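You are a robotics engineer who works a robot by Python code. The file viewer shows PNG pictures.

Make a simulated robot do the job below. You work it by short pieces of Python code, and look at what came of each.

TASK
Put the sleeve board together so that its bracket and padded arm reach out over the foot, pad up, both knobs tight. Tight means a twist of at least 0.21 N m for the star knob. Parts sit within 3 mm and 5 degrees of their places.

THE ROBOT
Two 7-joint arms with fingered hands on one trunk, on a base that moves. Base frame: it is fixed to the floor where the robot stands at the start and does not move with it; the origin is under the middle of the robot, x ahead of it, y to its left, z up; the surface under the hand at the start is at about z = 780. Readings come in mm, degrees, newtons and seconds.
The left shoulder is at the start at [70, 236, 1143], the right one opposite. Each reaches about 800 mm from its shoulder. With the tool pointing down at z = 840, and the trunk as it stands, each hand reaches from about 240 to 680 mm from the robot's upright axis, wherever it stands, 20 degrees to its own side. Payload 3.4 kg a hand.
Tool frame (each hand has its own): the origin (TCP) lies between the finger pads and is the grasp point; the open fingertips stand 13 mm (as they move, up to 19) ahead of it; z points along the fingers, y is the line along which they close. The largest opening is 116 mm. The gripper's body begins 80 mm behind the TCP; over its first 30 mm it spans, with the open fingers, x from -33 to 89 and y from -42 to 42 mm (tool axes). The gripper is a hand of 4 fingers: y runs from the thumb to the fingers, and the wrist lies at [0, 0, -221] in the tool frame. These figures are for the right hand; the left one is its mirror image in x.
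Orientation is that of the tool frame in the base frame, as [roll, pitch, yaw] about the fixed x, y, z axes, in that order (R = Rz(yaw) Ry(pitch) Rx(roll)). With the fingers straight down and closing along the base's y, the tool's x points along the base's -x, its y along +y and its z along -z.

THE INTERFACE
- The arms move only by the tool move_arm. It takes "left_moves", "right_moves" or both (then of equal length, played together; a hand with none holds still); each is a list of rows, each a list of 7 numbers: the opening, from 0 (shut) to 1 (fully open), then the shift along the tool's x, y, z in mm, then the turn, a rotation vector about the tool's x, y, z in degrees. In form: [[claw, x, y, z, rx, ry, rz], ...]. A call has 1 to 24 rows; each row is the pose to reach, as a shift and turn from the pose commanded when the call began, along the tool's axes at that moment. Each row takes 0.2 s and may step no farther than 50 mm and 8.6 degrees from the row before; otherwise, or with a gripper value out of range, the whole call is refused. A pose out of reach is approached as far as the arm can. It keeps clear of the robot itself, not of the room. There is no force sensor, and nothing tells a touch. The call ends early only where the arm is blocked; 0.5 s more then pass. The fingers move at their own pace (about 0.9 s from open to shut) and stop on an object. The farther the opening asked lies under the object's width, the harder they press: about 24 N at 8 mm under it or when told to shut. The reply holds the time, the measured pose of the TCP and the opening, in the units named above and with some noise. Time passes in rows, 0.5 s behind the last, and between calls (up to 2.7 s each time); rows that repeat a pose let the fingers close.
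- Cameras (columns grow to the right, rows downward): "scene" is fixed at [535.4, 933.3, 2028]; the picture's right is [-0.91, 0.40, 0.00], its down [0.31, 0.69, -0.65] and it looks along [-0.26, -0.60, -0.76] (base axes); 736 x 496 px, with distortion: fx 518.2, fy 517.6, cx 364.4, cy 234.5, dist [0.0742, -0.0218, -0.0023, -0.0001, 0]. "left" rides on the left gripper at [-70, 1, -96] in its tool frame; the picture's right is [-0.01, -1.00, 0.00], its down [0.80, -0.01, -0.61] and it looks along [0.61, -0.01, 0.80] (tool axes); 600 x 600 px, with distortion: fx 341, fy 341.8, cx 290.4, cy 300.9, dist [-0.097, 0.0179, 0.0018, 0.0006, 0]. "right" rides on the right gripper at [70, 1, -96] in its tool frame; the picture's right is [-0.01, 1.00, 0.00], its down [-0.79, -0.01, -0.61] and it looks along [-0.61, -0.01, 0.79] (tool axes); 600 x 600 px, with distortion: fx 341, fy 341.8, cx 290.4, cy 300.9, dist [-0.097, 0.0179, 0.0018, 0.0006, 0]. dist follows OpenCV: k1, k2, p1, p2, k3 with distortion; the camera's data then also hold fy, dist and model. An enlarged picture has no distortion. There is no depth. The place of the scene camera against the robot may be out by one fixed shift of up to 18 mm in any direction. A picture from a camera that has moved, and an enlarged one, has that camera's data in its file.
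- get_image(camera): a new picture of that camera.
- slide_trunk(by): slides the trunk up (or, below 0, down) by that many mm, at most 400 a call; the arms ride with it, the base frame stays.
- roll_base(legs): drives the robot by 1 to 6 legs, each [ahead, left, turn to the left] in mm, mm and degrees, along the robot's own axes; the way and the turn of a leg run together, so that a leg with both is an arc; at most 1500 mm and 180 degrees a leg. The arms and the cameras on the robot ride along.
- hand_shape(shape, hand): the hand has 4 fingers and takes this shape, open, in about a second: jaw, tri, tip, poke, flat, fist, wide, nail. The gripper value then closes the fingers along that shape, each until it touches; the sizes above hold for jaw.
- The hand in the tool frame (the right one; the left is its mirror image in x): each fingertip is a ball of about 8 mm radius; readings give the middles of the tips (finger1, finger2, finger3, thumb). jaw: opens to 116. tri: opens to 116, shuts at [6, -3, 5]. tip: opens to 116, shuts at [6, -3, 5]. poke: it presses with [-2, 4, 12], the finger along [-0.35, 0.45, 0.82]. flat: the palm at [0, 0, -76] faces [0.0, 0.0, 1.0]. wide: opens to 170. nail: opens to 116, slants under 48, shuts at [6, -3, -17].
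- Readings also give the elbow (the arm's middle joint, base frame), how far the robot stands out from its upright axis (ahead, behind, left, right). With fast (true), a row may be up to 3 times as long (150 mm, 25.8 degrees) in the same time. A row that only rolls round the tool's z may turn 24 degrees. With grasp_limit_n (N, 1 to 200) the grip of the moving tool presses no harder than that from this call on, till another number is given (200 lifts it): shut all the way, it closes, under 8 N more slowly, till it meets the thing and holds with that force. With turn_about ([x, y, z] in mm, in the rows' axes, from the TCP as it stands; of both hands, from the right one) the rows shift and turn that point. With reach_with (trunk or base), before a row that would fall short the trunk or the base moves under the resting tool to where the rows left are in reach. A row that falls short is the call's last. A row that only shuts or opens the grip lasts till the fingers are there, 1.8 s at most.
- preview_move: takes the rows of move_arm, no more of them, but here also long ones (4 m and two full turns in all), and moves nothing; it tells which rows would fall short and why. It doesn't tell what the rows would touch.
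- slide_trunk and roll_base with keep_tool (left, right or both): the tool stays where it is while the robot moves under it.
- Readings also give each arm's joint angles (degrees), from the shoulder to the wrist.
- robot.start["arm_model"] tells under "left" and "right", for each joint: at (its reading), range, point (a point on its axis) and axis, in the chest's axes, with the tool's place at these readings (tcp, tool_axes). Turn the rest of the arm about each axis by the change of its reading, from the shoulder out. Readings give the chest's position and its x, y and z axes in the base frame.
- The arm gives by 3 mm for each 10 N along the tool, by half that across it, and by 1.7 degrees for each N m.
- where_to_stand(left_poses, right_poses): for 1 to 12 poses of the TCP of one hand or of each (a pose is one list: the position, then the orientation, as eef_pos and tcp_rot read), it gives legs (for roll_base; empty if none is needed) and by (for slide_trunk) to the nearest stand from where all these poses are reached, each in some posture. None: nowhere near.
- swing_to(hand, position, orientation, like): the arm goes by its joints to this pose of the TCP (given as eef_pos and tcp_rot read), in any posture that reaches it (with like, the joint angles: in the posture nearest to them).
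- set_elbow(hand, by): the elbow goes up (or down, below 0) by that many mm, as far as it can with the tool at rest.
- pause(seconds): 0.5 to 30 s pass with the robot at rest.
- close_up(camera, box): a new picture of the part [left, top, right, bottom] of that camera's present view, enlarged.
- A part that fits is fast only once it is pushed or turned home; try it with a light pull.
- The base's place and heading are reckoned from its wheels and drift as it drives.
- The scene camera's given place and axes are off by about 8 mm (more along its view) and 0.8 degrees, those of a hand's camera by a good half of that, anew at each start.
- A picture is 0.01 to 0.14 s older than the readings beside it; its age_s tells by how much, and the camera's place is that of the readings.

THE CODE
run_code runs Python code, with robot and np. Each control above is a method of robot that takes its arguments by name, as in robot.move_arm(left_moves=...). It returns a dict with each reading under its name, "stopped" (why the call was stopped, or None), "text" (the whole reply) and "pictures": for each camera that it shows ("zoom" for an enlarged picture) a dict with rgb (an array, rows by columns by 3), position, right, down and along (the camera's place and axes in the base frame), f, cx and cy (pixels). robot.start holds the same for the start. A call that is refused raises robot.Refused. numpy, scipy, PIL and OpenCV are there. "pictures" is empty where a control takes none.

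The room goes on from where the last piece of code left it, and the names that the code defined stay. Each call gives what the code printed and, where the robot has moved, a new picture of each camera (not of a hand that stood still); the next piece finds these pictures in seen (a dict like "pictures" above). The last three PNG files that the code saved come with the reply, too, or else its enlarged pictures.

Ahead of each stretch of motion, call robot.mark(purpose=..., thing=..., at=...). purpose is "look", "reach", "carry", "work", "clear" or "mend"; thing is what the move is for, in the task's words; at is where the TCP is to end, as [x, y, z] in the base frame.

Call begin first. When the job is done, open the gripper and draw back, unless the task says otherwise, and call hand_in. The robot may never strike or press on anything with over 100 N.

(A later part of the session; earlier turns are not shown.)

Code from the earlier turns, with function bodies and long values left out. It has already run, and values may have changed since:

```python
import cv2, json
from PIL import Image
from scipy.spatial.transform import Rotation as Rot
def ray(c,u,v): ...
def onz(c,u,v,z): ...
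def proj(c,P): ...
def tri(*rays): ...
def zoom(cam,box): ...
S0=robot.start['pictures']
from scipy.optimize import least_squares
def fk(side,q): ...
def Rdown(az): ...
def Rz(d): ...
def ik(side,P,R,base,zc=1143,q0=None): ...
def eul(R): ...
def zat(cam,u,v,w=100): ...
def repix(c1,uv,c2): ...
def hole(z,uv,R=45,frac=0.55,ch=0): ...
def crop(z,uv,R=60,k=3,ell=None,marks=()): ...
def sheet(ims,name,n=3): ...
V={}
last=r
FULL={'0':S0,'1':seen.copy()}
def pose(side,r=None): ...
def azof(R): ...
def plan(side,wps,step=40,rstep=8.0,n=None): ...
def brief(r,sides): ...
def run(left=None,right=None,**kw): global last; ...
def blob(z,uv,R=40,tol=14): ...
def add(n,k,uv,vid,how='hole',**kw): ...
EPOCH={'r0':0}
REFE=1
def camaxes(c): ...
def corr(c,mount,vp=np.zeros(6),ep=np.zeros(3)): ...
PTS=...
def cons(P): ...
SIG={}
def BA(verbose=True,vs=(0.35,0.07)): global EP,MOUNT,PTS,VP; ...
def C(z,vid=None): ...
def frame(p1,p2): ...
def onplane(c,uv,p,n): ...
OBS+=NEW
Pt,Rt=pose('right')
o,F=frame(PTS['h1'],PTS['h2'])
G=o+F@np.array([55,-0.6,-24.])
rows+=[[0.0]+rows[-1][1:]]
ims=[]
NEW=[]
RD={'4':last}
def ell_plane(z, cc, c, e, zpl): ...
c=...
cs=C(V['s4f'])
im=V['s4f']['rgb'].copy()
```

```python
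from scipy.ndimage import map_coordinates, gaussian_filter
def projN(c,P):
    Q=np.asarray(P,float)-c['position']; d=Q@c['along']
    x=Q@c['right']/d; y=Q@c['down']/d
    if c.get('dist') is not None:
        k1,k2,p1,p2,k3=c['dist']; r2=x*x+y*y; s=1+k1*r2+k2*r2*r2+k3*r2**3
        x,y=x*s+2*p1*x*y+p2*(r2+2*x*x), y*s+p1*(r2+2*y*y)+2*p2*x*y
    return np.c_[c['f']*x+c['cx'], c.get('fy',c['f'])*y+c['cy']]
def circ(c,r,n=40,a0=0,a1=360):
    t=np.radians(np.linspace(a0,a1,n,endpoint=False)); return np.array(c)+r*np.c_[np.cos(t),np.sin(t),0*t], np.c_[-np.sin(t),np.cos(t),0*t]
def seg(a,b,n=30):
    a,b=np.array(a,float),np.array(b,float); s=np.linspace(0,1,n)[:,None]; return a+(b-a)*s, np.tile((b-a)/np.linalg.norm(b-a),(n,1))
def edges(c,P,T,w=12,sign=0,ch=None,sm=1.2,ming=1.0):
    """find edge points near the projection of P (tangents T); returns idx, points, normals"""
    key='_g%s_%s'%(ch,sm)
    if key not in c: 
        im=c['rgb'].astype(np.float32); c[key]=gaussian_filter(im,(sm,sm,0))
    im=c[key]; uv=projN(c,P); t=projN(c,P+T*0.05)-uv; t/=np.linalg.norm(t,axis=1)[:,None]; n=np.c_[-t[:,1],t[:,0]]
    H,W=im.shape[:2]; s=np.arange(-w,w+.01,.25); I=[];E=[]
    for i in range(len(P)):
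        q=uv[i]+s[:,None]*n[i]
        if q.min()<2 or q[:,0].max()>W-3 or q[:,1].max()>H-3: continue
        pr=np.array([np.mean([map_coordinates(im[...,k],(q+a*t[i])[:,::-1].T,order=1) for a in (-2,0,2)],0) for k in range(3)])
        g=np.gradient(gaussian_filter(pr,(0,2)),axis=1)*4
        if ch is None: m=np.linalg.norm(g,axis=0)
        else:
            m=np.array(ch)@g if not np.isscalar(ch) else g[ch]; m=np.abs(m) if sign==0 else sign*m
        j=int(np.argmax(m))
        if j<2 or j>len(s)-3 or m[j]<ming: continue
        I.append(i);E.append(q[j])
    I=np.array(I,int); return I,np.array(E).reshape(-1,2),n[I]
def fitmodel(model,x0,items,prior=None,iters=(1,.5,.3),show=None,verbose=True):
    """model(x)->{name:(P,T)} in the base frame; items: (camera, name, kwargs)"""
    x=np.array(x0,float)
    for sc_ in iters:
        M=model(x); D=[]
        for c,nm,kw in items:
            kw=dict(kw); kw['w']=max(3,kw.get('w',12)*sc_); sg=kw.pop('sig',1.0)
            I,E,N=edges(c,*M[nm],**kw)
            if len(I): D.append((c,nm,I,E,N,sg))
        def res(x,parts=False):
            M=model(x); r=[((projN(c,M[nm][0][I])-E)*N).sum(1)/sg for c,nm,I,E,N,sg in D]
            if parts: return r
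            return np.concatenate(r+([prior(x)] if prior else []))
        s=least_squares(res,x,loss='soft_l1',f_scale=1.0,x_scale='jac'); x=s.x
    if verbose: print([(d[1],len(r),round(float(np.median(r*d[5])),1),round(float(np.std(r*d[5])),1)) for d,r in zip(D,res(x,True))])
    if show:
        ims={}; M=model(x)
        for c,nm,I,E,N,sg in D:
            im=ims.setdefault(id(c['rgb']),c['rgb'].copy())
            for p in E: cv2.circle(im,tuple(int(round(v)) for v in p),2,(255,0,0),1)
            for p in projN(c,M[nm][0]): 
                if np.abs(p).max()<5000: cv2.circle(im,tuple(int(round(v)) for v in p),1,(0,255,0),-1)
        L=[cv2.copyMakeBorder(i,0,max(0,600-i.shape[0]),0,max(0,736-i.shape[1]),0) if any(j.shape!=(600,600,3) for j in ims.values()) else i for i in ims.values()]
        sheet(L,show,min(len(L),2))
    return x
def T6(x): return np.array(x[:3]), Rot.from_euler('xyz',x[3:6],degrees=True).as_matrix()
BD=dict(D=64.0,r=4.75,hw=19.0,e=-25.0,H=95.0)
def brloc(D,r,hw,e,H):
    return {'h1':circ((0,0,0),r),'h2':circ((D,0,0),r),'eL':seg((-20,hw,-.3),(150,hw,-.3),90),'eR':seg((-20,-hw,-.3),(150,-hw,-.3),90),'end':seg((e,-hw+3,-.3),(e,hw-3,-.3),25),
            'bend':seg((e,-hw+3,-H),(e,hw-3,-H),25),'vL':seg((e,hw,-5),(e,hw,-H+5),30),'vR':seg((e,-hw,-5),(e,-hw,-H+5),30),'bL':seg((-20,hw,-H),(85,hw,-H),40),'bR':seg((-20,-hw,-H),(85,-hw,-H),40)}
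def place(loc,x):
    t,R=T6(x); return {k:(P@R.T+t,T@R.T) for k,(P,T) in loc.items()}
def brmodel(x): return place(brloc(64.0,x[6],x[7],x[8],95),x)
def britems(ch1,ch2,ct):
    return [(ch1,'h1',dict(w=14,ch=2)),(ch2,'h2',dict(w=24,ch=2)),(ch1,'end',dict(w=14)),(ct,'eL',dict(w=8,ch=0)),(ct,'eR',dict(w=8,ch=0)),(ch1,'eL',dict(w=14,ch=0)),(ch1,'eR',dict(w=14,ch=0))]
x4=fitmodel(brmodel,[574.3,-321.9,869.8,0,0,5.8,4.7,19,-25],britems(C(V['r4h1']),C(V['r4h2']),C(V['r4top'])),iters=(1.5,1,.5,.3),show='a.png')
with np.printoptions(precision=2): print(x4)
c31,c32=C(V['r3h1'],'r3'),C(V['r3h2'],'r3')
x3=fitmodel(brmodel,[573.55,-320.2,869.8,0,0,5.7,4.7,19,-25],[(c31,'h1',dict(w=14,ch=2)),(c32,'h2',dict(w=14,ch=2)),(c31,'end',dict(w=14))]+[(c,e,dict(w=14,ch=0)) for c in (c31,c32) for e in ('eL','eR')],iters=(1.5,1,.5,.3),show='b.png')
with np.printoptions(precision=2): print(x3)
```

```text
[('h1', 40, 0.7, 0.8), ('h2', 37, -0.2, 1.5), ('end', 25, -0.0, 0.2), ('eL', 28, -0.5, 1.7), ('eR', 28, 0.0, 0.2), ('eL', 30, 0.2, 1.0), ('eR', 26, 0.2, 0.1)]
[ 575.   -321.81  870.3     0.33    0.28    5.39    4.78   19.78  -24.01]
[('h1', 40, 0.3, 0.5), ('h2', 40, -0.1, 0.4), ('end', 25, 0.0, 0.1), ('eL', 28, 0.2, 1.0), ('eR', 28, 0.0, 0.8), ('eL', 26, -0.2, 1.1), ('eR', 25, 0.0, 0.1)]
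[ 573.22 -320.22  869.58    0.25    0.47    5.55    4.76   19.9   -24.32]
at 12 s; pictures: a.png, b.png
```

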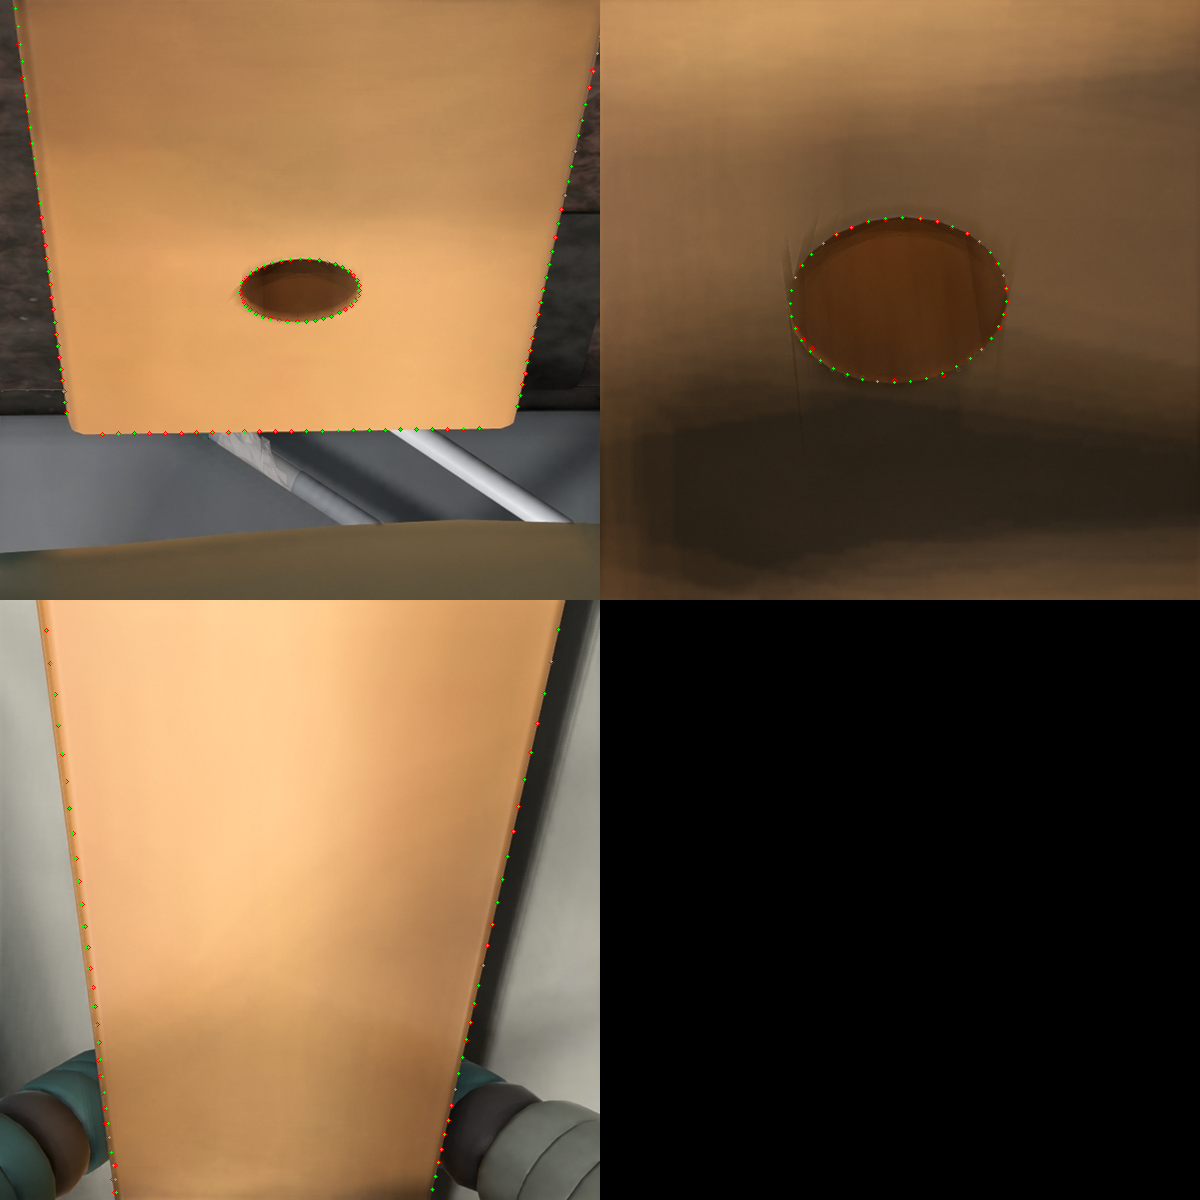

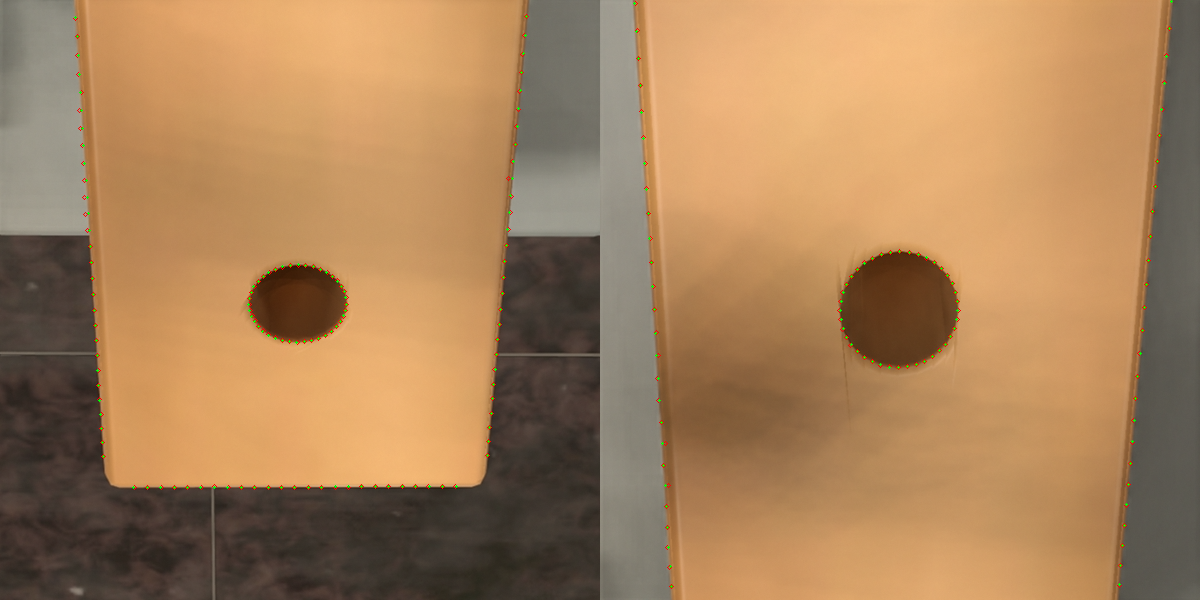

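```python
Pt,Rt=pose('right')
def inhand(Pt,Rt,t,R): return Rt.T@(t-Pt), Rt.T@R
def toolfor(ih,t,R):
    Rt=R@ih[1].T; return t-Rt@ih[0], Rt
IHB=inhand(Pt,Rt,x4[:3],Rz(x4[5])); print(IHB[0],Rot.from_matrix(IHB[1]).as_euler('xyz',degrees=True))
ob,Fb=frame(PTS['b2'],PTS['b1']); print(ob,azof(Fb))
Pg,Rg=toolfor(IHB,ob+[0,0,95+20],Fb); print(Pg,eul(Rg))
robot.mark(purpose="carry", thing="bracket", at=[float(Pg[0]),float(Pg[1]),872.])
rows=plan('right',[(Pt+[0,0,12],None,0),(Pt+[0,0,70],None,0,30),(Pt+[12,60,125],Rdown(-2),0,42),((650,160,1018),Rdown(-72),0,46),(Pg+[0,-30,3],Rdown(-83),0,36),(Pg,Rg,0,16)])
print(len(rows),robot.preview_move(right_moves=rows)['text'])
run(right=rows)
```

```text
[-53.8  -0.7 -26. ] [-179.9   -0.1    0.6]
[639.6 344.9 921.7] -85.03250001475217
[ 644.1  291.2 1010.8] [179.9, -0.09999999999999377, -84.42343970561875]
20 every row is in reach
right fingertips at the last pose, as now bent (base frame): [[624.0, 271.0, 1006.0], [621.0, 309.0, 1006.0], [671.0, 313.0, 1006.0], [674.0, 275.0, 1006.0]]
t 17.3 stopped None base [216.0, 46.6, 24.0] chest [220.6, 48.7, 1141.5]
right [646.7, 291.9, 1010.1] [179.7, -0.3, -84.9] az -84.90 open 36.1 q [98.8, 1.2, -84.7, 66.2, -84.0, 98.7, 84.7] tips [[19.2, 24.9, 3.7], [-18.6, 24.8, 4.6], [-19.2, -25.0, 3.2], [19.4, -23.1, 4.4]]
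["right joints allow a turn about the tool's z of: [90.0, -250.0]"]
at 17 s; pictures: scene, right
```

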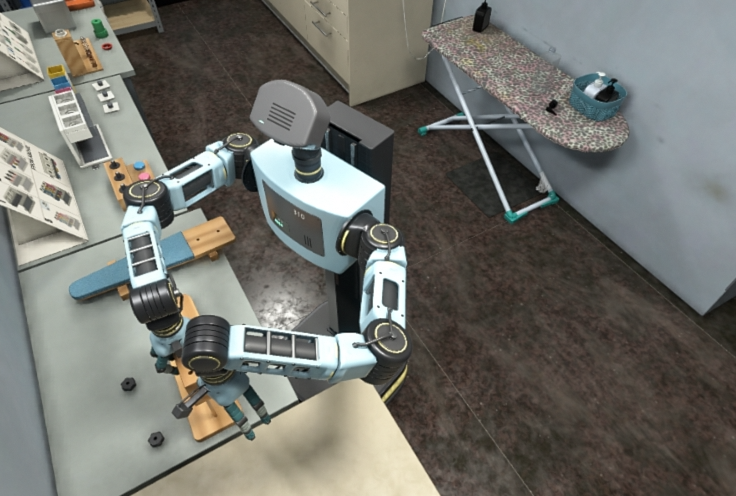

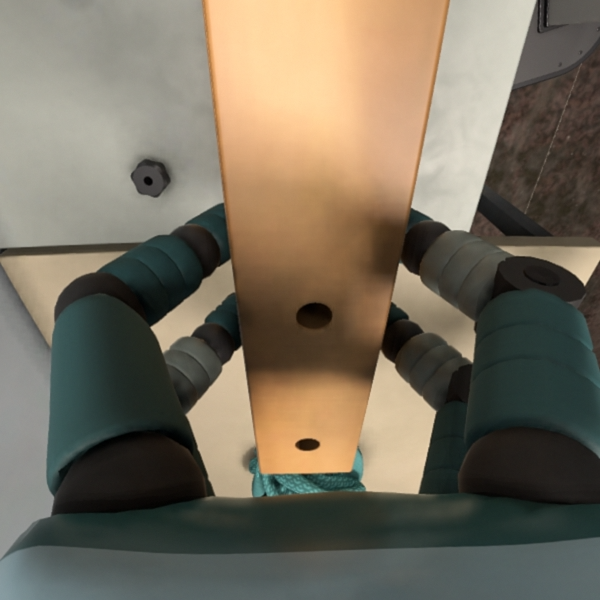

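```python
FULL['5']=seen.copy(); RD['5']=last
V['r5h2']=zat('right',314,318);V['r5h1']=zat('right',307,446,120);V['r5top']=zat('right',325,100,280);V['r5k2']=zat('right',149,180)
L=robot.get_image(camera='left')['pictures']['left']; L['cam']='left'; FULL['5']['left']=L
V['l5a']=zat('left',490,150,200); V['l5b']=zat('left',445,140); V['s5']=zat('scene',195,385,123)
sheet([L['rgb'],V['l5a']['rgb'],V['l5b']['rgb'],V['r5k2']['rgb']],'a.png',2); Image.fromarray(V['s5']['rgb']).save('b.png')
Pt,Rt=pose('right'); t=Pt+Rt@IHB[0]; R=Rt@IHB[1]
def brm(x): return place(brloc(64.0,4.77,19.8,-24.05,95),x)
x4b=fitmodel(brm,x4[:6],britems(C(V['r4h1']),C(V['r4h2']),C(V['r4top'])),iters=(.5,.3))
x5=fitmodel(brm,np.r_[t,eul(R)],britems(C(V['r5h1']),C(V['r5h2']),C(V['r5top'])),iters=(1.5,1,.5,.3))
with np.printoptions(precision=2): print(x4b,x5,t,eul(R))
```

```text
[('h1', 40, 0.5, 0.8), ('h2', 37, -0.5, 1.5), ('end', 25, -0.1, 0.2), ('eL', 28, -0.5, 1.7), ('eR', 28, 0.0, 0.2), ('eL', 30, 0.2, 0.9), ('eR', 26, 0.2, 0.1)]
[('h1', 40, 0.6, 0.8), ('h2', 40, -0.3, 1.9), ('end', 25, -0.0, 0.2), ('eL', 28, -0.4, 1.7), ('eR', 28, -0.0, 0.4), ('eL', 29, 0.2, 1.0), ('eR', 25, 0.2, 0.8)]
[ 574.96 -321.82  870.26    0.34    0.3     5.39] [ 642.38  348.41 1035.63    0.43    0.29  -85.37] [ 642.71  345.67 1035.81] [-0.19786119333094163, -0.20211527047335684, -85.50940945518867]
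at 17 s; pictures: a.png, b.png
```

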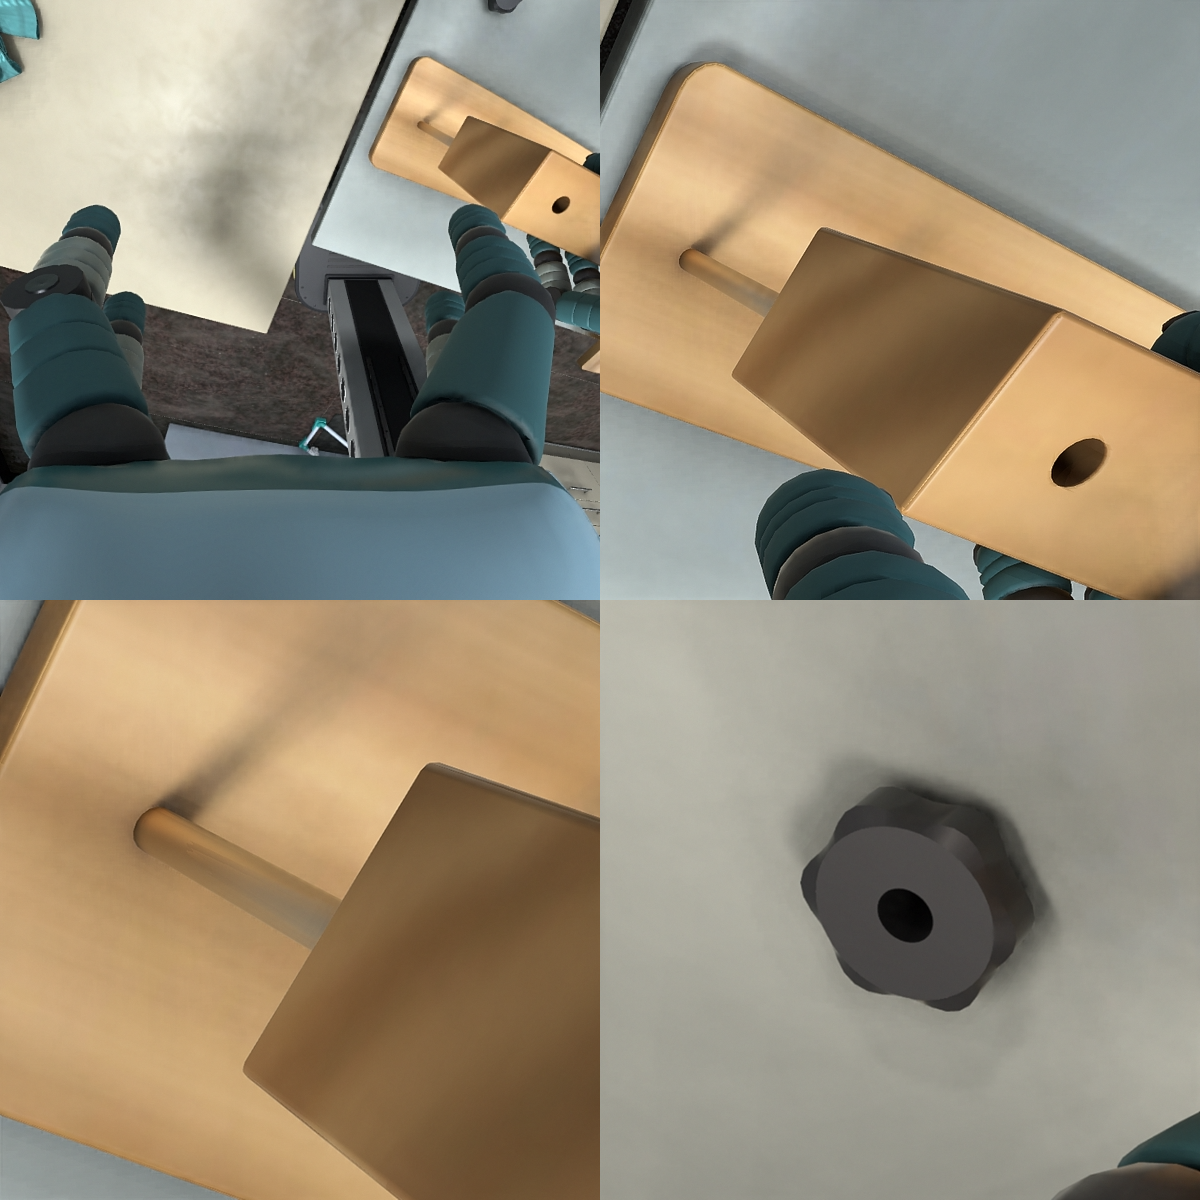

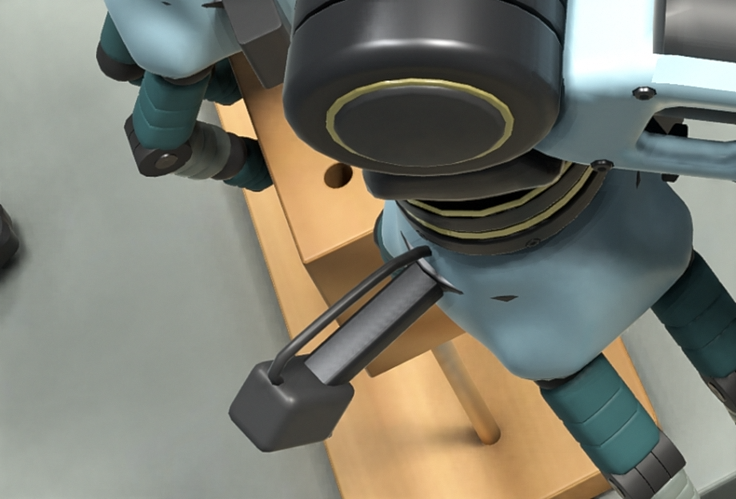

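```python
with np.printoptions(precision=3):
  for k,r_,c in (('0',robot.start,S0['right']),('4',RD['4'],V['r4h1']),('4p',RD['4'],RD['4']['pictures']['right']),('5',RD['5'],V['r5h1']),('5p',RD['5'],RD['5']['pictures']['right'])):
    Pt,Rt=pose('right',r_); print(k,Rt.T@(c['position']-Pt),Rt.T@c['right'],Rt.T@c['along'],c['position'],c['age_s'])
  for k,r_,c in (('0',robot.start,S0['left']),('5',RD['5'],V['l5a']),('4',RD['4'],V['l5a'])):
    Pt,Rt=pose('left',r_); print(k,Rt.T@(c['position']-Pt),Rt.T@c['right'],Rt.T@c['along'],c['position'],Pt)
print(robot.preview_move(right_moves=[[0,0,0,0,0,0,0]]))
```

```text
Traceback (most recent call last):
  File "code21", line 3, in <module>
    for k,r_,c in (('0',robot.start,S0['right']),('4',RD['4'],V['r4h1']),('4p',RD['4'],RD['4']['pictures']['right']),('5',RD['5'],V['r5h1']),('5p',RD['5'],RD['5']['pictures']['right'])):
                                                                                       ~~~~~~~~~~~~~~~~~~~^^^^^^^^^
KeyError: 'right'
at 17 s; pictures: none, as the robot has not moved
```

```python
with np.printoptions(precision=3):
  for k,r_,c in (('0',robot.start,S0['right']),('4',RD['4'],V['r4h1']),('4s',RD['4'],FULL['4']['right']),('5',RD['5'],V['r5h1']),('5s',RD['5'],FULL['5']['right'])):
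    Pt,Rt=pose('right',r_); print(k,Rt.T@(c['position']-Pt),Rt.T@c['right'],Rt.T@c['along'],c['position'],c['age_s'])
  for k,r_,c in (('0',robot.start,S0['left']),('5',RD['5'],V['l5a']),('4',RD['4'],V['l5a'])):
    Pt,Rt=pose('left',r_); print(k,Rt.T@(c['position']-Pt),Rt.T@c['right'],Rt.T@c['along'],c['position'],Pt)
print(robot.preview_move(right_moves=[[0,0,0,0,0,0,0]])['text'])
```

```text
0 [ 68.868   0.7   -96.18 ] [-0.01  1.   -0.  ] [-0.607 -0.006  0.794] [ 436.  -144.1 1165.7] 0.056
4 [ 71.011  -0.327 -97.677] [-0.01   1.    -0.002] [-0.605 -0.004  0.796] [ 699.  -309.   942.2] 0.027
4s [ 71.011  -0.327 -97.677] [-0.01   1.    -0.002] [-0.605 -0.004  0.796] [ 699.  -309.   942.2] 0.027
5 [ 67.968  -0.497 -97.549] [-0.007  1.    -0.   ] [-0.606 -0.004  0.795] [ 653.7  224.8 1108. ] 0.026
5s [ 67.968  -0.497 -97.549] [-0.007  1.    -0.   ] [-0.606 -0.004  0.795] [ 653.7  224.8 1108. ] 0.026
0 [-70.867   0.5   -95.648] [-0.009 -1.     0.   ] [ 0.605 -0.005  0.796] [ 573.3  243.8 1191.5] [ 502.1  243.3 1096.1]
5 [-72.639  -0.033 -96.6  ] [-0.007 -1.    -0.   ] [ 0.609 -0.004  0.793] [ 642.   504.  1191.6] [ 575.8  474.1 1095. ]
4 [-72.478   2.949 -96.5  ] [-0.007 -1.    -0.002] [ 0.609 -0.005  0.793] [ 642.   504.  1191.6] [ 577.1  471.6 1095.1]
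every row is in reach
right fingertips at the last pose, as now bent (base frame): [[624.0, 271.0, 1006.0], [621.0, 309.0, 1006.0], [671.0, 313.0, 1006.0], [673.0, 275.0, 1006.0]]
at 17 s; pictures: scene
```

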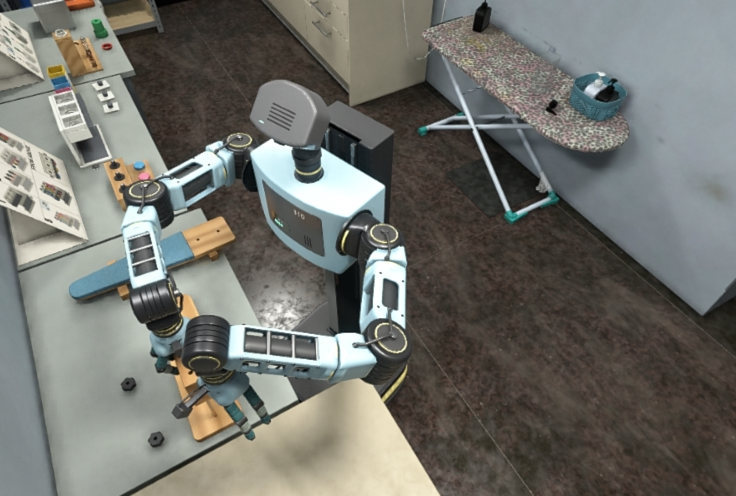

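```python
NOM={'right':(np.array([69.6,0.6,-96.4]),camaxes(dict(right=[-0.009,1,0],down=np.cross([-0.606,-0.005,0.795],[-0.009,1,0]),along=[-0.606,-0.005,0.795]))),
     'left':(np.array([-70.2,0.6,-96.2]),camaxes(dict(right=[-0.008,-1,0],down=np.cross([0.607,-0.005,0.794],[-0.008,-1,0]),along=[0.607,-0.005,0.794])))}
def toolof(c,side):
    R=camaxes(c)@NOM[side][1].T; return np.array(c['position'])-R@NOM[side][0],R
def now(side):
    return toolof(robot.get_image(camera=side)['pictures'][side],side)
ims=[];NEW=[]
add('k2','r5k2',(305,315),'r5',R=45); add('b2f','l5b',(156,231),'l5','pt')
cl=C(V['l5a']); print('pred b2f',proj(C(V['l5b']),PTS['b2f']),'pred k2',proj(C(V['r5k2']),PTS['k2']))
def brm2(x): return place(brloc(64.0,4.77,19.8,-24.6,x[6]),x)
def brloc2(H,hw=20,e=-25,b=0.45):
    return {'h1':circ((0,0,0),4.77),'bend':seg((e+b,-hw+3,-H+b*.5),(e+b,hw-3,-H+b*.5),25),'vL':seg((e+b,hw-b*.5,-5),(e+b,hw-b*.5,-H+5),30),'vR':seg((e+b,-hw+b*.5,-25),(e+b,-hw+b*.5,-H+5),30),'eR':seg((-15,-hw+.2,-.8),(30,-hw+.2,-.8),30),'eL':seg((-20,hw-.2,-.8),(10,hw-.2,-.8),20)}
def brm2(x): return place(brloc2(x[6]),x)
xl=fitmodel(brm2,np.r_[x5,95],[(cl,'h1',dict(w=14,ch=2))]+[(cl,e,dict(w=10)) for e in ('bend','vL','vR','eR','eL')],iters=(1.5,1,.5,.3),show='a.png')
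with np.printoptions(precision=2): print(xl,x5)
```

```text
k2 r5k2 [304.9 315.1] [ 46.9  60.8 132.1]
b2f l5b [156. 231.] None
pred b2f [151.2 234.1] pred k2 [317.3 326.7]
[('h1', 40, 0.5, 0.2), ('bend', 25, -0.0, 0.2), ('vL', 30, 0.0, 0.1), ('vR', 30, -0.2, 0.1), ('eR', 30, -0.0, 0.2), ('eL', 17, 0.5, 0.1)]
[ 642.52  350.08 1035.4     0.2    -0.22  -85.35   95.13] [ 642.38  348.41 1035.63    0.43    0.29  -85.37]
at 17 s; pictures: a.png
```

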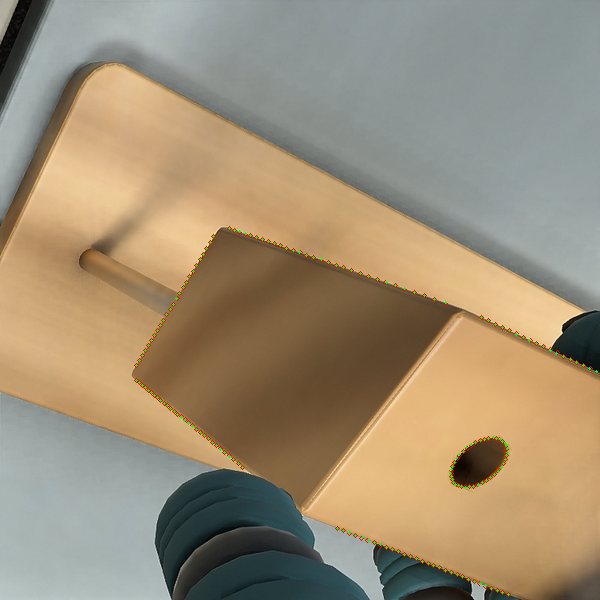

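```python
def match(zA,uvA,zB,guess,R=35,S=25):
    g=lambda z: cv2.GaussianBlur(z['rgb'].astype(np.float32),(0,0),1.0).mean(2)
    def gm(z):
        a=g(z); return np.hypot(cv2.Sobel(a,cv2.CV_32F,1,0),cv2.Sobel(a,cv2.CV_32F,0,1))
    A=cv2.getRectSubPix(gm(zA),(2*R+1,2*R+1),tuple(map(float,uvA))); B=cv2.getRectSubPix(gm(zB),(2*(R+S)+1,)*2,tuple(map(float,guess)))
    m=cv2.matchTemplate(B,A,cv2.TM_CCOEFF_NORMED); m2=cv2.resize(m,None,fx=8,fy=8,interpolation=cv2.INTER_CUBIC)
    _,mx,_,p=cv2.minMaxLoc(m2); return np.array(guess)+(np.array(p)+.5)/8-.5-S,mx
print(match(V['l1b2'],(153,230),V['l2b2'],(151,227)),match(V['l1b2'],(153,230),V['l5b'],(156,231)))
uv5=match(V['l1b2'],(153,230),V['l5b'],(156,231))[0]; uv2=match(V['l1b2'],(153,230),V['l2b2'],(151,227))[0]
NEW=[n for n in NEW if n[0]!='b2f']; OBS=[o_ for o_ in OBS if not(o_[0]=='b2f' and o_[4]=='l2')]
OBS+=NEW+[('b2f','left',V['l5b'],uv5,'l5'),('b2f','left',V['l2b2'],uv2,'l2')]; NEW=[]; SIG['b2f']=0.7
# foot corner as a second anchor for the left views
V['l1b']['cam']='left'
OBS3=[]
def add3(n,cam,z,cc,P,vid,sl=0.08,sr=0.4):
    OBS3.append((n,cam,z,camaxes(cc).T@(np.array(P)-cc['position']),vid,sl,sr))
t5,R5=T6(x5); tl,Rl=T6(xl)
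add3('H1','right',V['r5h1'],C(V['r5h1']),t5,'r5'); add3('H2','right',V['r5h1'],C(V['r5h1']),t5+R5@[64,0,0],'r5')
add3('H1','left',V['l5a'],cl,tl,'l5',sr=0.5)
PTS['H1']=t5;PTS['H2']=t5+R5@[64,0,0]
add('H1','s5',(339,175),'s',R=24); add('b2f','s5',(488.5,433.5),'s','pt'); OBS+=NEW[:1]; NEW=[]
t3,R3=T6(x3); add3('h1','right',V['r3h1'],c31,t3,'r3',1,0.5); add3('h2','right',V['r3h1'],c31,t3+R3@[64,0,0],'r3',1,0.5)
def BA(verbose=True,vs=(0.7,0.1),extra=None):
    global MOUNT,VP,EP,PTS,COV
    pn=sorted({o[0] for o in OBS+OBS3}); vn=sorted({o[4] for o in OBS+OBS3 if o[4]!='s'}); en=sorted({EPOCH.get(v,1) for v in vn}-{REFE})
    cn=['scene','left','right']
    def un(x):
        M={c:x[7*i:7*i+7] for i,c in enumerate(cn)}; k=21
        W={v:x[k+6*i:k+6*i+6] for i,v in enumerate(vn)}; k+=6*len(vn); W['s']=np.zeros(6)
        E={e:x[k+3*i:k+3*i+3] for i,e in enumerate(en)}; k+=3*len(en); E[REFE]=np.zeros(3)
        P={p:x[k+3*i:k+3*i+3] for i,p in enumerate(pn)}
        return M,W,E,P
    light=lambda c:{k:v for k,v in c.items() if k in ('position','right','down','along','f','fy','cx','cy','dist')}
    O=[(n,cam,light(c),uv,vid) for n,cam,c,uv,vid in OBS]; O3=[(o[0],o[1],light(o[2]))+o[3:] for o in OBS3]
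    def res(x,ret=False):
        M,W,E,P=un(x); r=[]; rr=[]; cache={}
        def cc_(c,cam,vid):
            if vid not in cache: cache[vid]=corr(c,M[cam],W[vid],E[EPOCH.get(vid,1)] if vid!='s' else np.zeros(3))
            d=dict(c); b=cache[vid]; d.update(position=b['position'],right=b['right'],down=b['down'],along=b['along'],f=c['f']*(1+M[cam][6]/100))
            if 'fy' in c: d['fy']=c['fy']*(1+M[cam][6]/100)
            return d
        for n,cam,c,uv,vid in O:
            e=proj(cc_(c,cam,vid),P[n])-uv; s=SIG.get(n,1.0 if not n.endswith('f') else 2.0)*(0.6 if cam=='scene' and not n.endswith('f') else 1)
            r+=list(e/s); rr.append((n,vid,e))
        for n,cam,c,Q,vid,sl,sr in O3:
            cc=cc_(c,cam,vid); e=np.c_[cc['right'],cc['down'],cc['along']].T@(P[n]-cc['position'])-Q; u=Q/np.linalg.norm(Q); a=e@u
            r+=list((e-a*u)/sl)+[a/sr]; rr.append((n,vid,e*4))
        if ret: return rr
        r+=list(M['scene']/np.array([15,15,15,.6,.6,.6,.2]))
        for c in ('left','right'): r+=list(M[c]/np.array([2.5,2.5,3,.35,.35,.35,.05]))
        for v in vn: r+=list(W[v]/np.array([vs[0]]*3+[vs[1]]*3))
        for e in en: r+=list(E[e]/np.array([8,8,.8]))
        r+=[(np.linalg.norm(P['b1']-P['b2'])-64)/0.05]
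        if extra: r+=list(extra(P))
        return np.r_[r,cons(P)]
    x0=np.r_[np.concatenate([MOUNT[c] for c in cn]),np.concatenate([VP.get(v,np.zeros(6)) for v in vn]),np.concatenate([EP.get(e,np.zeros(3)) for e in en]),np.concatenate([np.array(PTS[p],float) for p in pn])]
    s=least_squares(res,x0,method='lm',x_scale='jac')
    MOUNT,VP,EP,P=un(s.x); PTS.update(P)
    Cv=np.linalg.inv(s.jac.T@s.jac); sM,_,_,sP=un(np.sqrt(np.diag(Cv))); ix=un(np.arange(len(s.x)))[3]
    COV=lambda a,b: np.sqrt(np.diag(Cv[np.ix_(ix[a],ix[a])]+Cv[np.ix_(ix[b],ix[b])]-2*Cv[np.ix_(ix[a],ix[b])]))
    if verbose:
        with np.printoptions(precision=2):
            print('cost',round(2*s.cost,1),'dof',len(s.fun)-len(x0))
            for c in cn: print(c,MOUNT[c],'+-',sM[c])
            print('ep',EP)
            for p in pn: print(p,P[p],'+-',sP[p])
            for v in vn: print(v,VP[v])
            print('big',[(n,v,e) for n,v,e in res(s.x,True) if np.abs(e).max()>1.5])
BA()
with np.printoptions(precision=2): print(PTS['H1']-PTS['b2'],COV('H1','b2'),PTS['H2']-PTS['b1'],COV('H2','b1'))
```

```text
(array([151.4, 226.6]), 0.9893635511398315) (array([155.1, 229.3]), 0.8876622319221497)
H1 s5 [340.  165.5] [38.4 44.8 64.4]
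b2f s5 [488.5 433.5] None
cost 63.6 dof 62
scene [10.09  3.97 -1.59  0.27  0.72  0.57  0.11] +- [2.58 3.11 4.06 0.1  0.11 0.13 0.19]
left [ 0.48  4.47 -0.72  0.34 -0.13  0.38 -0.01] +- [1.02 1.57 1.81 0.11 0.15 0.17 0.05]
right [-4.68  0.02  5.47 -0.55  0.05  0.45  0.02] +- [0.76 1.37 1.65 0.11 0.13 0.13 0.05]
ep {0: array([-0.91, -2.3 ,  0.06]), 1: array([0., 0., 0.])}
H1 [ 641.42  349.96 1035.75] +- [0.98 0.89 2.02]
H2 [ 646.49  286.34 1035.25] +- [0.87 0.89 2.05]
a1 [ 489.98 -212.53  815.49] +- [0.81 1.6  2.32]
a2 [ 553.42 -203.87  815.49] +- [0.79 1.31 2.3 ]
b1 [645.85 282.13 921.2 ] +- [0.91 0.82 2.1 ]
b1f [645.81 282.05 796.29] +- [0.93 0.84 2.35]
b2 [640.44 345.9  921.27] +- [1.   0.83 2.1 ]
b2f [640.65 345.9  796.31] +- [1.04 0.85 2.36]
h1 [ 572.29 -321.36  869.39] +- [0.89 1.   2.12]
h2 [ 636.02 -315.19  869.3 ] +- [0.87 0.93 2.12]
k1 [815.86 170.97 793.48] +- [0.92 0.73 2.3 ]
k2 [777.84 337.41 793.46] +- [1.1  0.87 2.29]
l1 [ 0.83  0.4  -0.42 -0.07  0.    0.04]
l2 [ 0.12 -0.   -0.38 -0.04  0.05 -0.01]
l5 [-1.16 -0.54  1.05  0.1  -0.08 -0.06]
r0 [-0.01 -0.02  0.14 -0.01 -0.01  0.  ]
r1 [-0.5  -0.14 -0.87 -0.03  0.08  0.03]
r2 [ 0.84  0.2   0.    0.02  0.01 -0.13]
r3 [ 0.01 -0.31  0.35 -0.02 -0.01  0.01]
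r5 [-0.1   0.38  0.14  0.11  0.02  0.05]
big [('b1f', 'r2', array([-1.53,  1.34])), ('b1f', 's', array([1.88, 0.66]))]
[  0.98   4.06 114.47] [0.28 0.36 0.63] [  0.64   4.21 114.04] [0.37 0.49 0.78]
at 17 s; pictures: none, as the robot has not moved
```

```python
OBS=[o_ for o_ in OBS if not (o_[0]=='H1' and o_[4]=='s')]
ims=[];NEW=[]
im=V['s5']['rgb'].copy(); m=np.zeros(im.shape[:2],np.uint8); cv2.circle(m,(339,176),18,1,-1); im[m==0]=(220,165,105); V['s5m']=dict(V['s5'],rgb=im)
add('H1','s5m',(339,175),'s',R=30,ch=2); ims.append(crop(V['s5'],NEW[0][3],40,3)); OBS+=NEW; NEW=[]; sheet(ims,'a.png',2)
BA()
with np.printoptions(precision=2): print(PTS['H1']-PTS['b2'],COV('H1','b2'),PTS['H2']-PTS['b1'],COV('H2','b1'))
cl=C(V['l5a'],'l5')
xl=fitmodel(brm2,xl,[(cl,'h1',dict(w=14,ch=2))]+[(cl,e,dict(w=10)) for e in ('bend','vL','vR','eR','eL')],iters=(1,.5,.3))
x5=fitmodel(brm,x5,britems(C(V['r5h1'],'r5'),C(V['r5h2'],'r5'),C(V['r5top'],'r5')),iters=(2,1,.5,.3))
x3b=fitmodel(brm,x3[:6],[(c,e,dict(w=14,ch=2 if e[0]=='h' else 0)) for c,e in [(C(V['r3h1'],'r3'),e) for e in ('h1','end','eL','eR')]+[(C(V['r3h2'],'r3'),e) for e in ('h2','eL','eR')]],iters=(2,1,.5,.3))
x4b=fitmodel(brm,x4b,britems(C(V['r4h1']),C(V['r4h2']),C(V['r4top'])),iters=(3,2,1,.5,.3))
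with np.printoptions(precision=2): print(xl,x5,x3b,x4b,sep='\n')
```

```text
H1 s5m [338.4 174.1] [23.7 31.8 44.9]
cost 33.8 dof 62
scene [ 9.85 -4.06  0.18  0.    0.71  0.47  0.06] +- [2.57 3.12 4.05 0.1  0.11 0.13 0.19]
left [ 0.67  4.07 -0.93  0.15 -0.02  0.46 -0.01] +- [1.02 1.57 1.81 0.11 0.15 0.17 0.05]
right [-5.41 -0.29  5.09 -0.57  0.13  0.41  0.01] +- [0.76 1.37 1.65 0.11 0.13 0.13 0.05]
ep {0: array([ 0.11, -1.54,  0.04]), 1: array([0., 0., 0.])}
H1 [ 642.01  349.78 1035.6 ] +- [0.98 0.88 2.02]
H2 [ 647.14  286.05 1035.18] +- [0.87 0.89 2.05]
a1 [ 490.43 -211.99  815.87] +- [0.81 1.59 2.32]
a2 [ 553.85 -203.28  815.87] +- [0.79 1.31 2.3 ]
b1 [645.67 280.96 921.97] +- [0.91 0.82 2.1 ]
b1f [645.66 280.91 797.22] +- [0.92 0.84 2.35]
b2 [640.21 344.72 921.98] +- [1.   0.83 2.11]
b2f [640.33 344.7  797.24] +- [1.03 0.85 2.36]
h1 [ 572.78 -320.77  869.44] +- [0.89 0.99 2.12]
h2 [ 636.5  -314.53  869.36] +- [0.87 0.93 2.12]
k1 [815.81 170.46 794.2 ] +- [0.92 0.73 2.3 ]
k2 [777.59 336.71 794.22] +- [1.1  0.87 2.29]
l1 [ 0.57  0.17  0.05 -0.03 -0.04  0.02]
l2 [-0.13 -0.23  0.1   0.    0.01 -0.02]
l5 [-0.62 -0.09  0.08  0.01  0.   -0.03]
r0 [ 0.   -0.01  0.05 -0.01 -0.   -0.  ]
r1 [-0.44 -0.24 -0.75 -0.03  0.04  0.04]
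r2 [ 0.62  0.07  0.2   0.03 -0.03 -0.1 ]
r3 [ 0.07 -0.23  0.28 -0.01 -0.02  0.01]
r5 [-0.05  0.55 -0.02  0.07  0.07  0.03]
big []
[  1.8    5.06 113.62] [0.28 0.36 0.63] [  1.47   5.1  113.21] [0.37 0.49 0.78]
[('h1', 40, 0.5, 0.3), ('bend', 25, 0.0, 0.1), ('vL', 30, 0.0, 0.1), ('vR', 30, -0.2, 0.1), ('eR', 30, -0.0, 0.2), ('eL', 17, 0.4, 0.1)]
[('h1', 40, 0.7, 0.8), ('h2', 40, -0.3, 1.9), ('end', 25, -0.0, 0.2), ('eL', 28, -0.4, 1.7), ('eR', 28, -0.0, 0.4), ('eL', 29, 0.2, 1.0), ('eR', 25, 0.4, 0.8)]
[('h1', 40, 0.3, 1.1), ('end', 25, 0.5, 0.1), ('eL', 28, 0.4, 1.0), ('eR', 28, -0.3, 0.9), ('h2', 40, 0.3, 0.4), ('eL', 25, -0.1, 1.1), ('eR', 25, -0.1, 0.1)]
[('h1', 40, 0.5, 0.8), ('h2', 37, -0.5, 1.5), ('end', 25, -0.0, 0.2), ('eL', 28, -0.5, 1.7), ('eR', 28, -0.0, 0.1), ('eL', 30, 0.2, 1.0), ('eR', 26, 0.2, 0.1)]
[ 641.96  349.82 1035.57    0.26   -0.24  -85.43   95.17]
[ 641.99  349.85 1035.54    0.27    0.34  -85.38]
[ 572.93 -320.71  870.1     0.09    0.29    5.51]
[ 574.14 -322.03  870.03    0.25    0.28    5.35]
at 17 s; pictures: a.png
```

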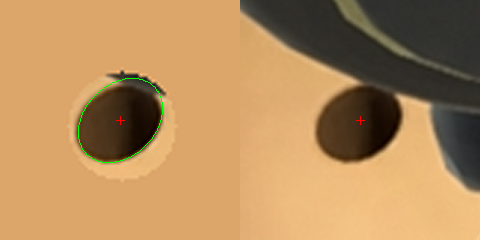

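```python
def pose(side,r=None):
    if r is None: return now(side)
    return np.array(r[side+'_eef_pos'],float), Rot.from_euler('xyz',r[side+'_tcp_rot'],degrees=True).as_matrix()
def moved(side,tA,RA,tB,RB):
    """tool pose that takes a held thing from (tA,RA) to (tB,RB)"""
    Pt,Rt=pose(side); dR=RB@RA.T; return tB+dR@(Pt-tA), dR@Rt
ob,Fb=frame(PTS['b2'],PTS['b1'])
RA=Rot.from_euler('xyz',[0.2,-0.05,-85.4],degrees=True).as_matrix()
Pg,Rg=moved('right',PTS['H1'],RA,ob+[0,0,95+3],Fb); print(pose('right')[0],Pg,eul(Rg))
run(right=plan('right',[(Pg+[0,0,6],Rg,0,8),(Pg,None,0,6)]))
```

```text
[ 647.5  293.6 1011.2] [645.9 288.6 995.6] [179.49208066167657, -0.23617134618904922, -84.50565213235389]
t 18.4 stopped None base [216.0, 46.6, 24.0] chest [220.5, 48.9, 1141.5]
right [645.5, 286.5, 993.5] [179.7, -0.4, -84.3] az -84.30 open 36.1 q [97.3, 3.0, -85.6, 69.4, -84.7, 97.2, 85.5] tips [[19.2, 24.9, 3.7], [-18.6, 24.8, 4.6], [-19.2, -25.0, 3.2], [19.4, -23.1, 4.4]]
["right joints allow a turn about the tool's z of: [90.0, -250.0]"]
at 18 s; pictures: scene, right
```

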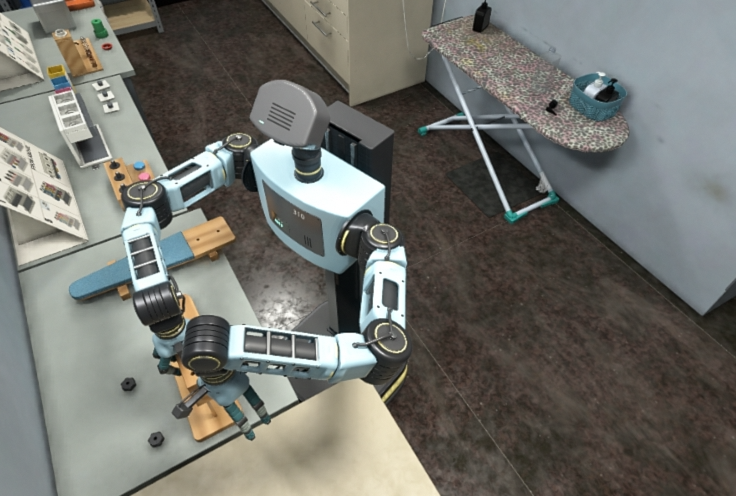

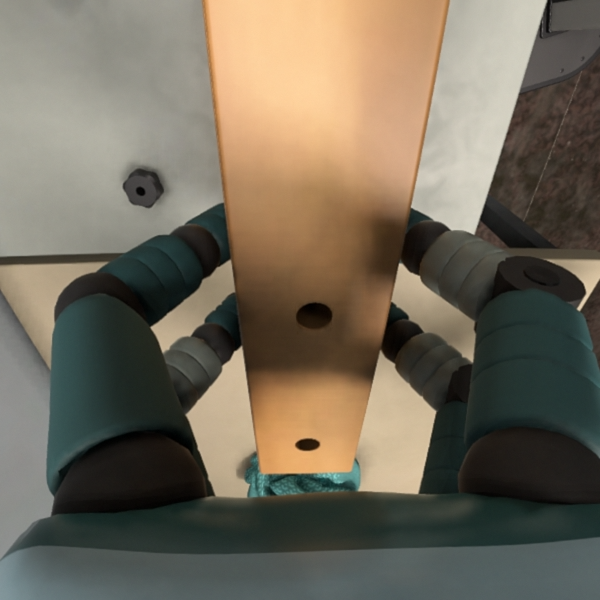

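```python
def leftcheck(x0,show='a.png'):
    za=zat('left',490,150,200); zb=zat('left',445,140)
    uv,q=match(V['l5b'],uv5,zb,uv5,R=22)
    c5=C(V['l5b'],'l5'); dep=(PTS['b2f']-c5['position'])@c5['along']; d=(uv-uv5)/c5['f']*dep
    cl=C(V['l5a'],'l5'); cl['rgb']=za['rgb']; cl['position']=cl['position']-d[0]*cl['right']-d[1]*cl['down']
    x=fitmodel(lambda x: brm2(np.r_[x,95.15]),x0,[(cl,'h1',dict(w=14,ch=2))]+[(cl,e,dict(w=10)) for e in ('bend','vL','vR','eR','eL')],iters=(1.5,1,.5,.3),show=show)
    t,R=T6(x)
    with np.printoptions(precision=2): print('shift',d,q,'pose',x,'\nbottom holes - tips',t+R@[0,0,-95]-PTS['b2'],t+R@[64,0,-95]-PTS['b1'])
    return x
def rightcheck(x0,vid):
    V[vid+'h2']=zat('right',314,318);V[vid+'h1']=zat('right',307,446,120);V[vid+'top']=zat('right',325,100,280)
    x=fitmodel(brm,x0,britems(C(V[vid+'h1']),C(V[vid+'h2']),C(V[vid+'top'])),iters=(3,2,1,.5,.3),verbose=False)
    x2=x-np.array([0,0,0,.15,.29,0]); t,R=T6(x2)
    with np.printoptions(precision=2): print('right pose',x2,'\nbottom holes - tips',t+R@[0,0,-95]-PTS['b2'],t+R@[64,0,-95]-PTS['b1'])
    return x
xl6=leftcheck(np.r_[ob+[0,0,97],0,0,-85.1])
Pt,Rt=pose('right'); print(Pt,eul(Rt))
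P5,Rt5=toolof(V['r5h1'],'right'); IH5=inhand(P5,Rt5,*T6(x5))
x6=rightcheck(np.r_[Pt+Rt@IH5[0],eul(Rt@IH5[1])],'r6')
```

```text
[('h1', 40, 0.5, 0.3), ('bend', 25, -0.0, 0.1), ('vL', 30, 0.1, 0.1), ('vR', 30, -0.3, 0.2), ('eR', 30, -0.0, 0.2), ('eL', 20, 0.4, 0.1)]
shift [0.14 0.09] 1.0047324895858765 pose [ 639.82  344.75 1019.72    0.28   -0.26  -84.92] 
bottom holes - tips [ 0.11 -0.36  2.75] [ 0.31 -0.34  3.05]
[644.9 288.5 995.3] [179.59881195102284, -0.4002950511646637, -84.19709265997712]
right pose [ 638.97  344.02 1019.37    0.13   -0.13  -84.81] 
bottom holes - tips [-1.02 -0.9   2.39] [-0.69 -0.87  2.55]
at 18 s; pictures: a.png
```

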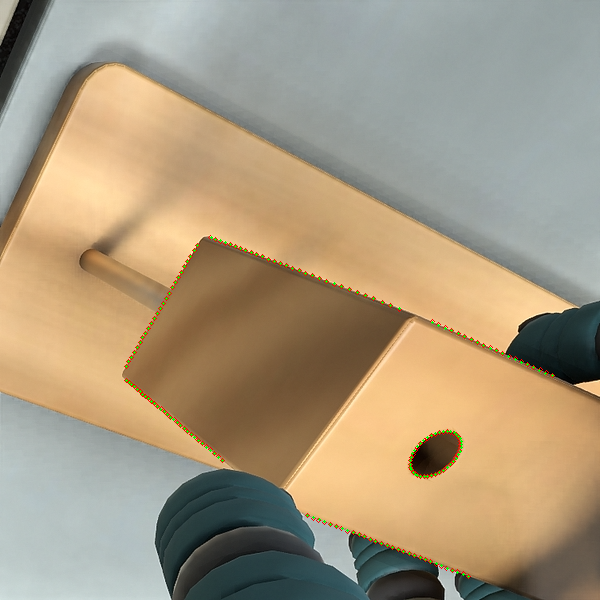

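```python
Pt,Rt=pose('right')
run(right=plan('right',[(Pt+[0,0,-13],None,0,3.3)]))
```

```text
t 19.5 stopped None base [216.0, 46.6, 24.0] chest [220.5, 48.9, 1141.5]
right [646.0, 286.0, 981.0] [179.6, -0.4, -84.4] az -84.40 open 36.1 q [96.0, 3.4, -86.4, 70.2, -85.5, 95.9, 85.6] tips [[19.2, 24.9, 3.7], [-18.6, 24.8, 4.6], [-19.2, -25.0, 3.2], [19.4, -23.1, 4.4]]
["right joints allow a turn about the tool's z of: [90.0, -250.0]"]
at 20 s; pictures: scene, right
```

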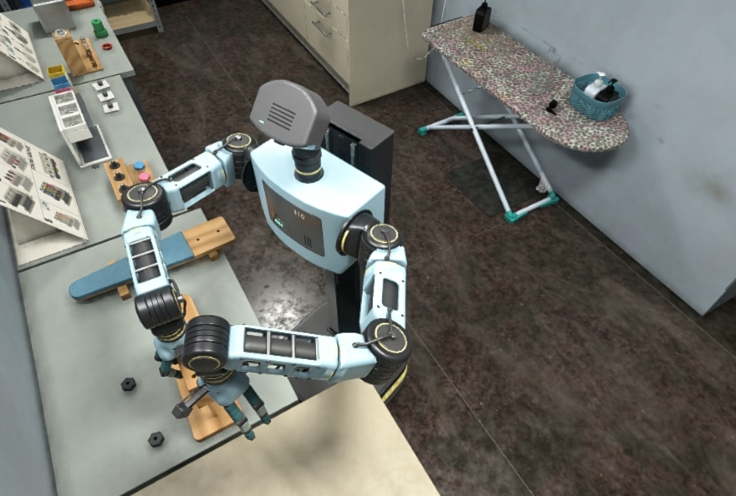

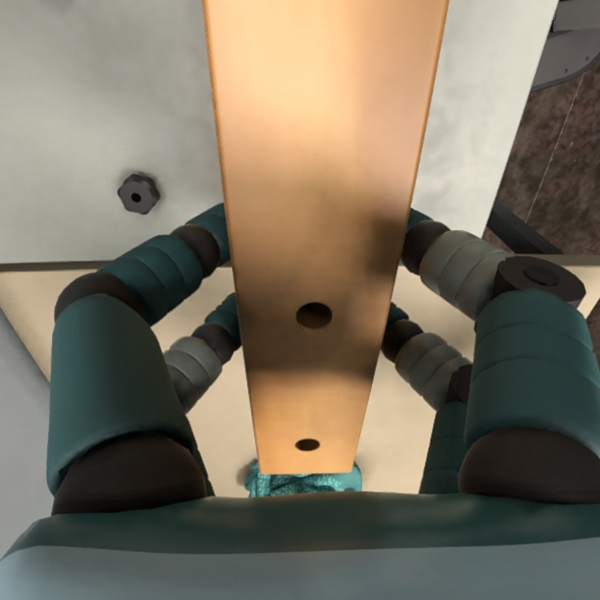

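```python
xl7=leftcheck(xl6+[0,0,-13,0,0,0])
Pt,Rt=pose('right'); print(Pt,eul(Rt))
x7=rightcheck(np.r_[Pt+Rt@IH5[0],eul(Rt@IH5[1])],'r7'); ih=inhand(Pt,Rt,*T6(x7))
with np.printoptions(precision=2): print(ih[0]-IH5[0],Rot.from_matrix(ih[1]@IH5[1].T).as_rotvec(degrees=True))
```

```text
[('h1', 40, 0.4, 0.2), ('bend', 25, 0.0, 0.1), ('vL', 30, 0.2, 0.1), ('vR', 30, -0.2, 0.2), ('eR', 30, 0.0, 0.7), ('eL', 20, 0.5, 0.1)]
shift [0.11 0.01] 0.9866247773170471 pose [ 640.71  344.13 1006.74    0.17   -0.1   -84.94] 
bottom holes - tips [  0.8   -0.74 -10.24] [  0.97  -0.72 -10.11]
[645.5 287.6 981.4] [179.63434633415378, -0.3692832596730582, -84.28865123041639]
right pose [ 639.74  343.14 1005.57    0.08    0.04  -84.9 ] 
bottom holes - tips [ -0.35  -1.51 -11.41] [ -0.12  -1.49 -11.44]
[ 0.72 -0.17  0.  ] [ 0.01 -0.07  0.03]
at 20 s; pictures: a.png
```

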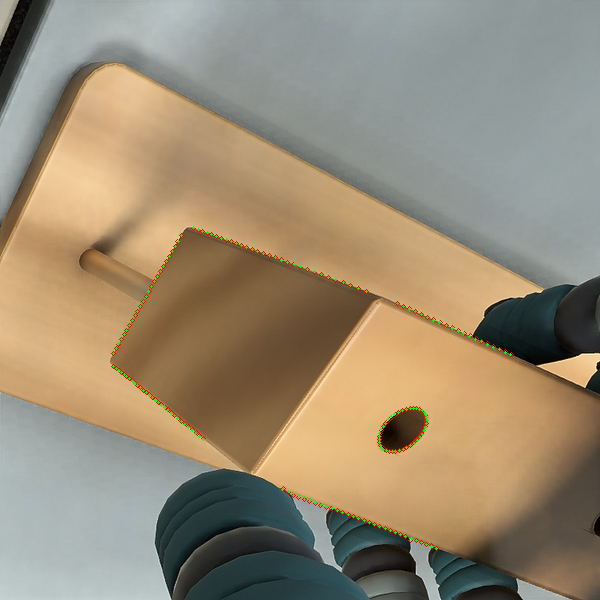

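```python
Pt,Rt=pose('right')
run(right=plan('right',[(Pt+[-0.5,0.5,-12],None,0,6),(Pt+[-0.6,0.7,-102],None,0,13),(Pt+[-0.6,0.7,-114.5],None,0,6.5)]))
```

```text
t 22.3 stopped None base [216.0, 46.6, 24.0] chest [220.6, 48.8, 1141.5]
right [645.6, 288.3, 867.4] [179.7, -0.4, -84.4] az -84.40 open 36.1 q [85.8, 3.3, -93.7, 70.3, -92.5, 85.1, 85.7] tips [[19.2, 24.9, 3.7], [-18.7, 24.4, 3.9], [-19.2, -25.0, 3.2], [19.4, -23.1, 4.4]]
["right joints allow a turn about the tool's z of: [90.0, -250.0]"]
at 22 s; pictures: scene, right
```

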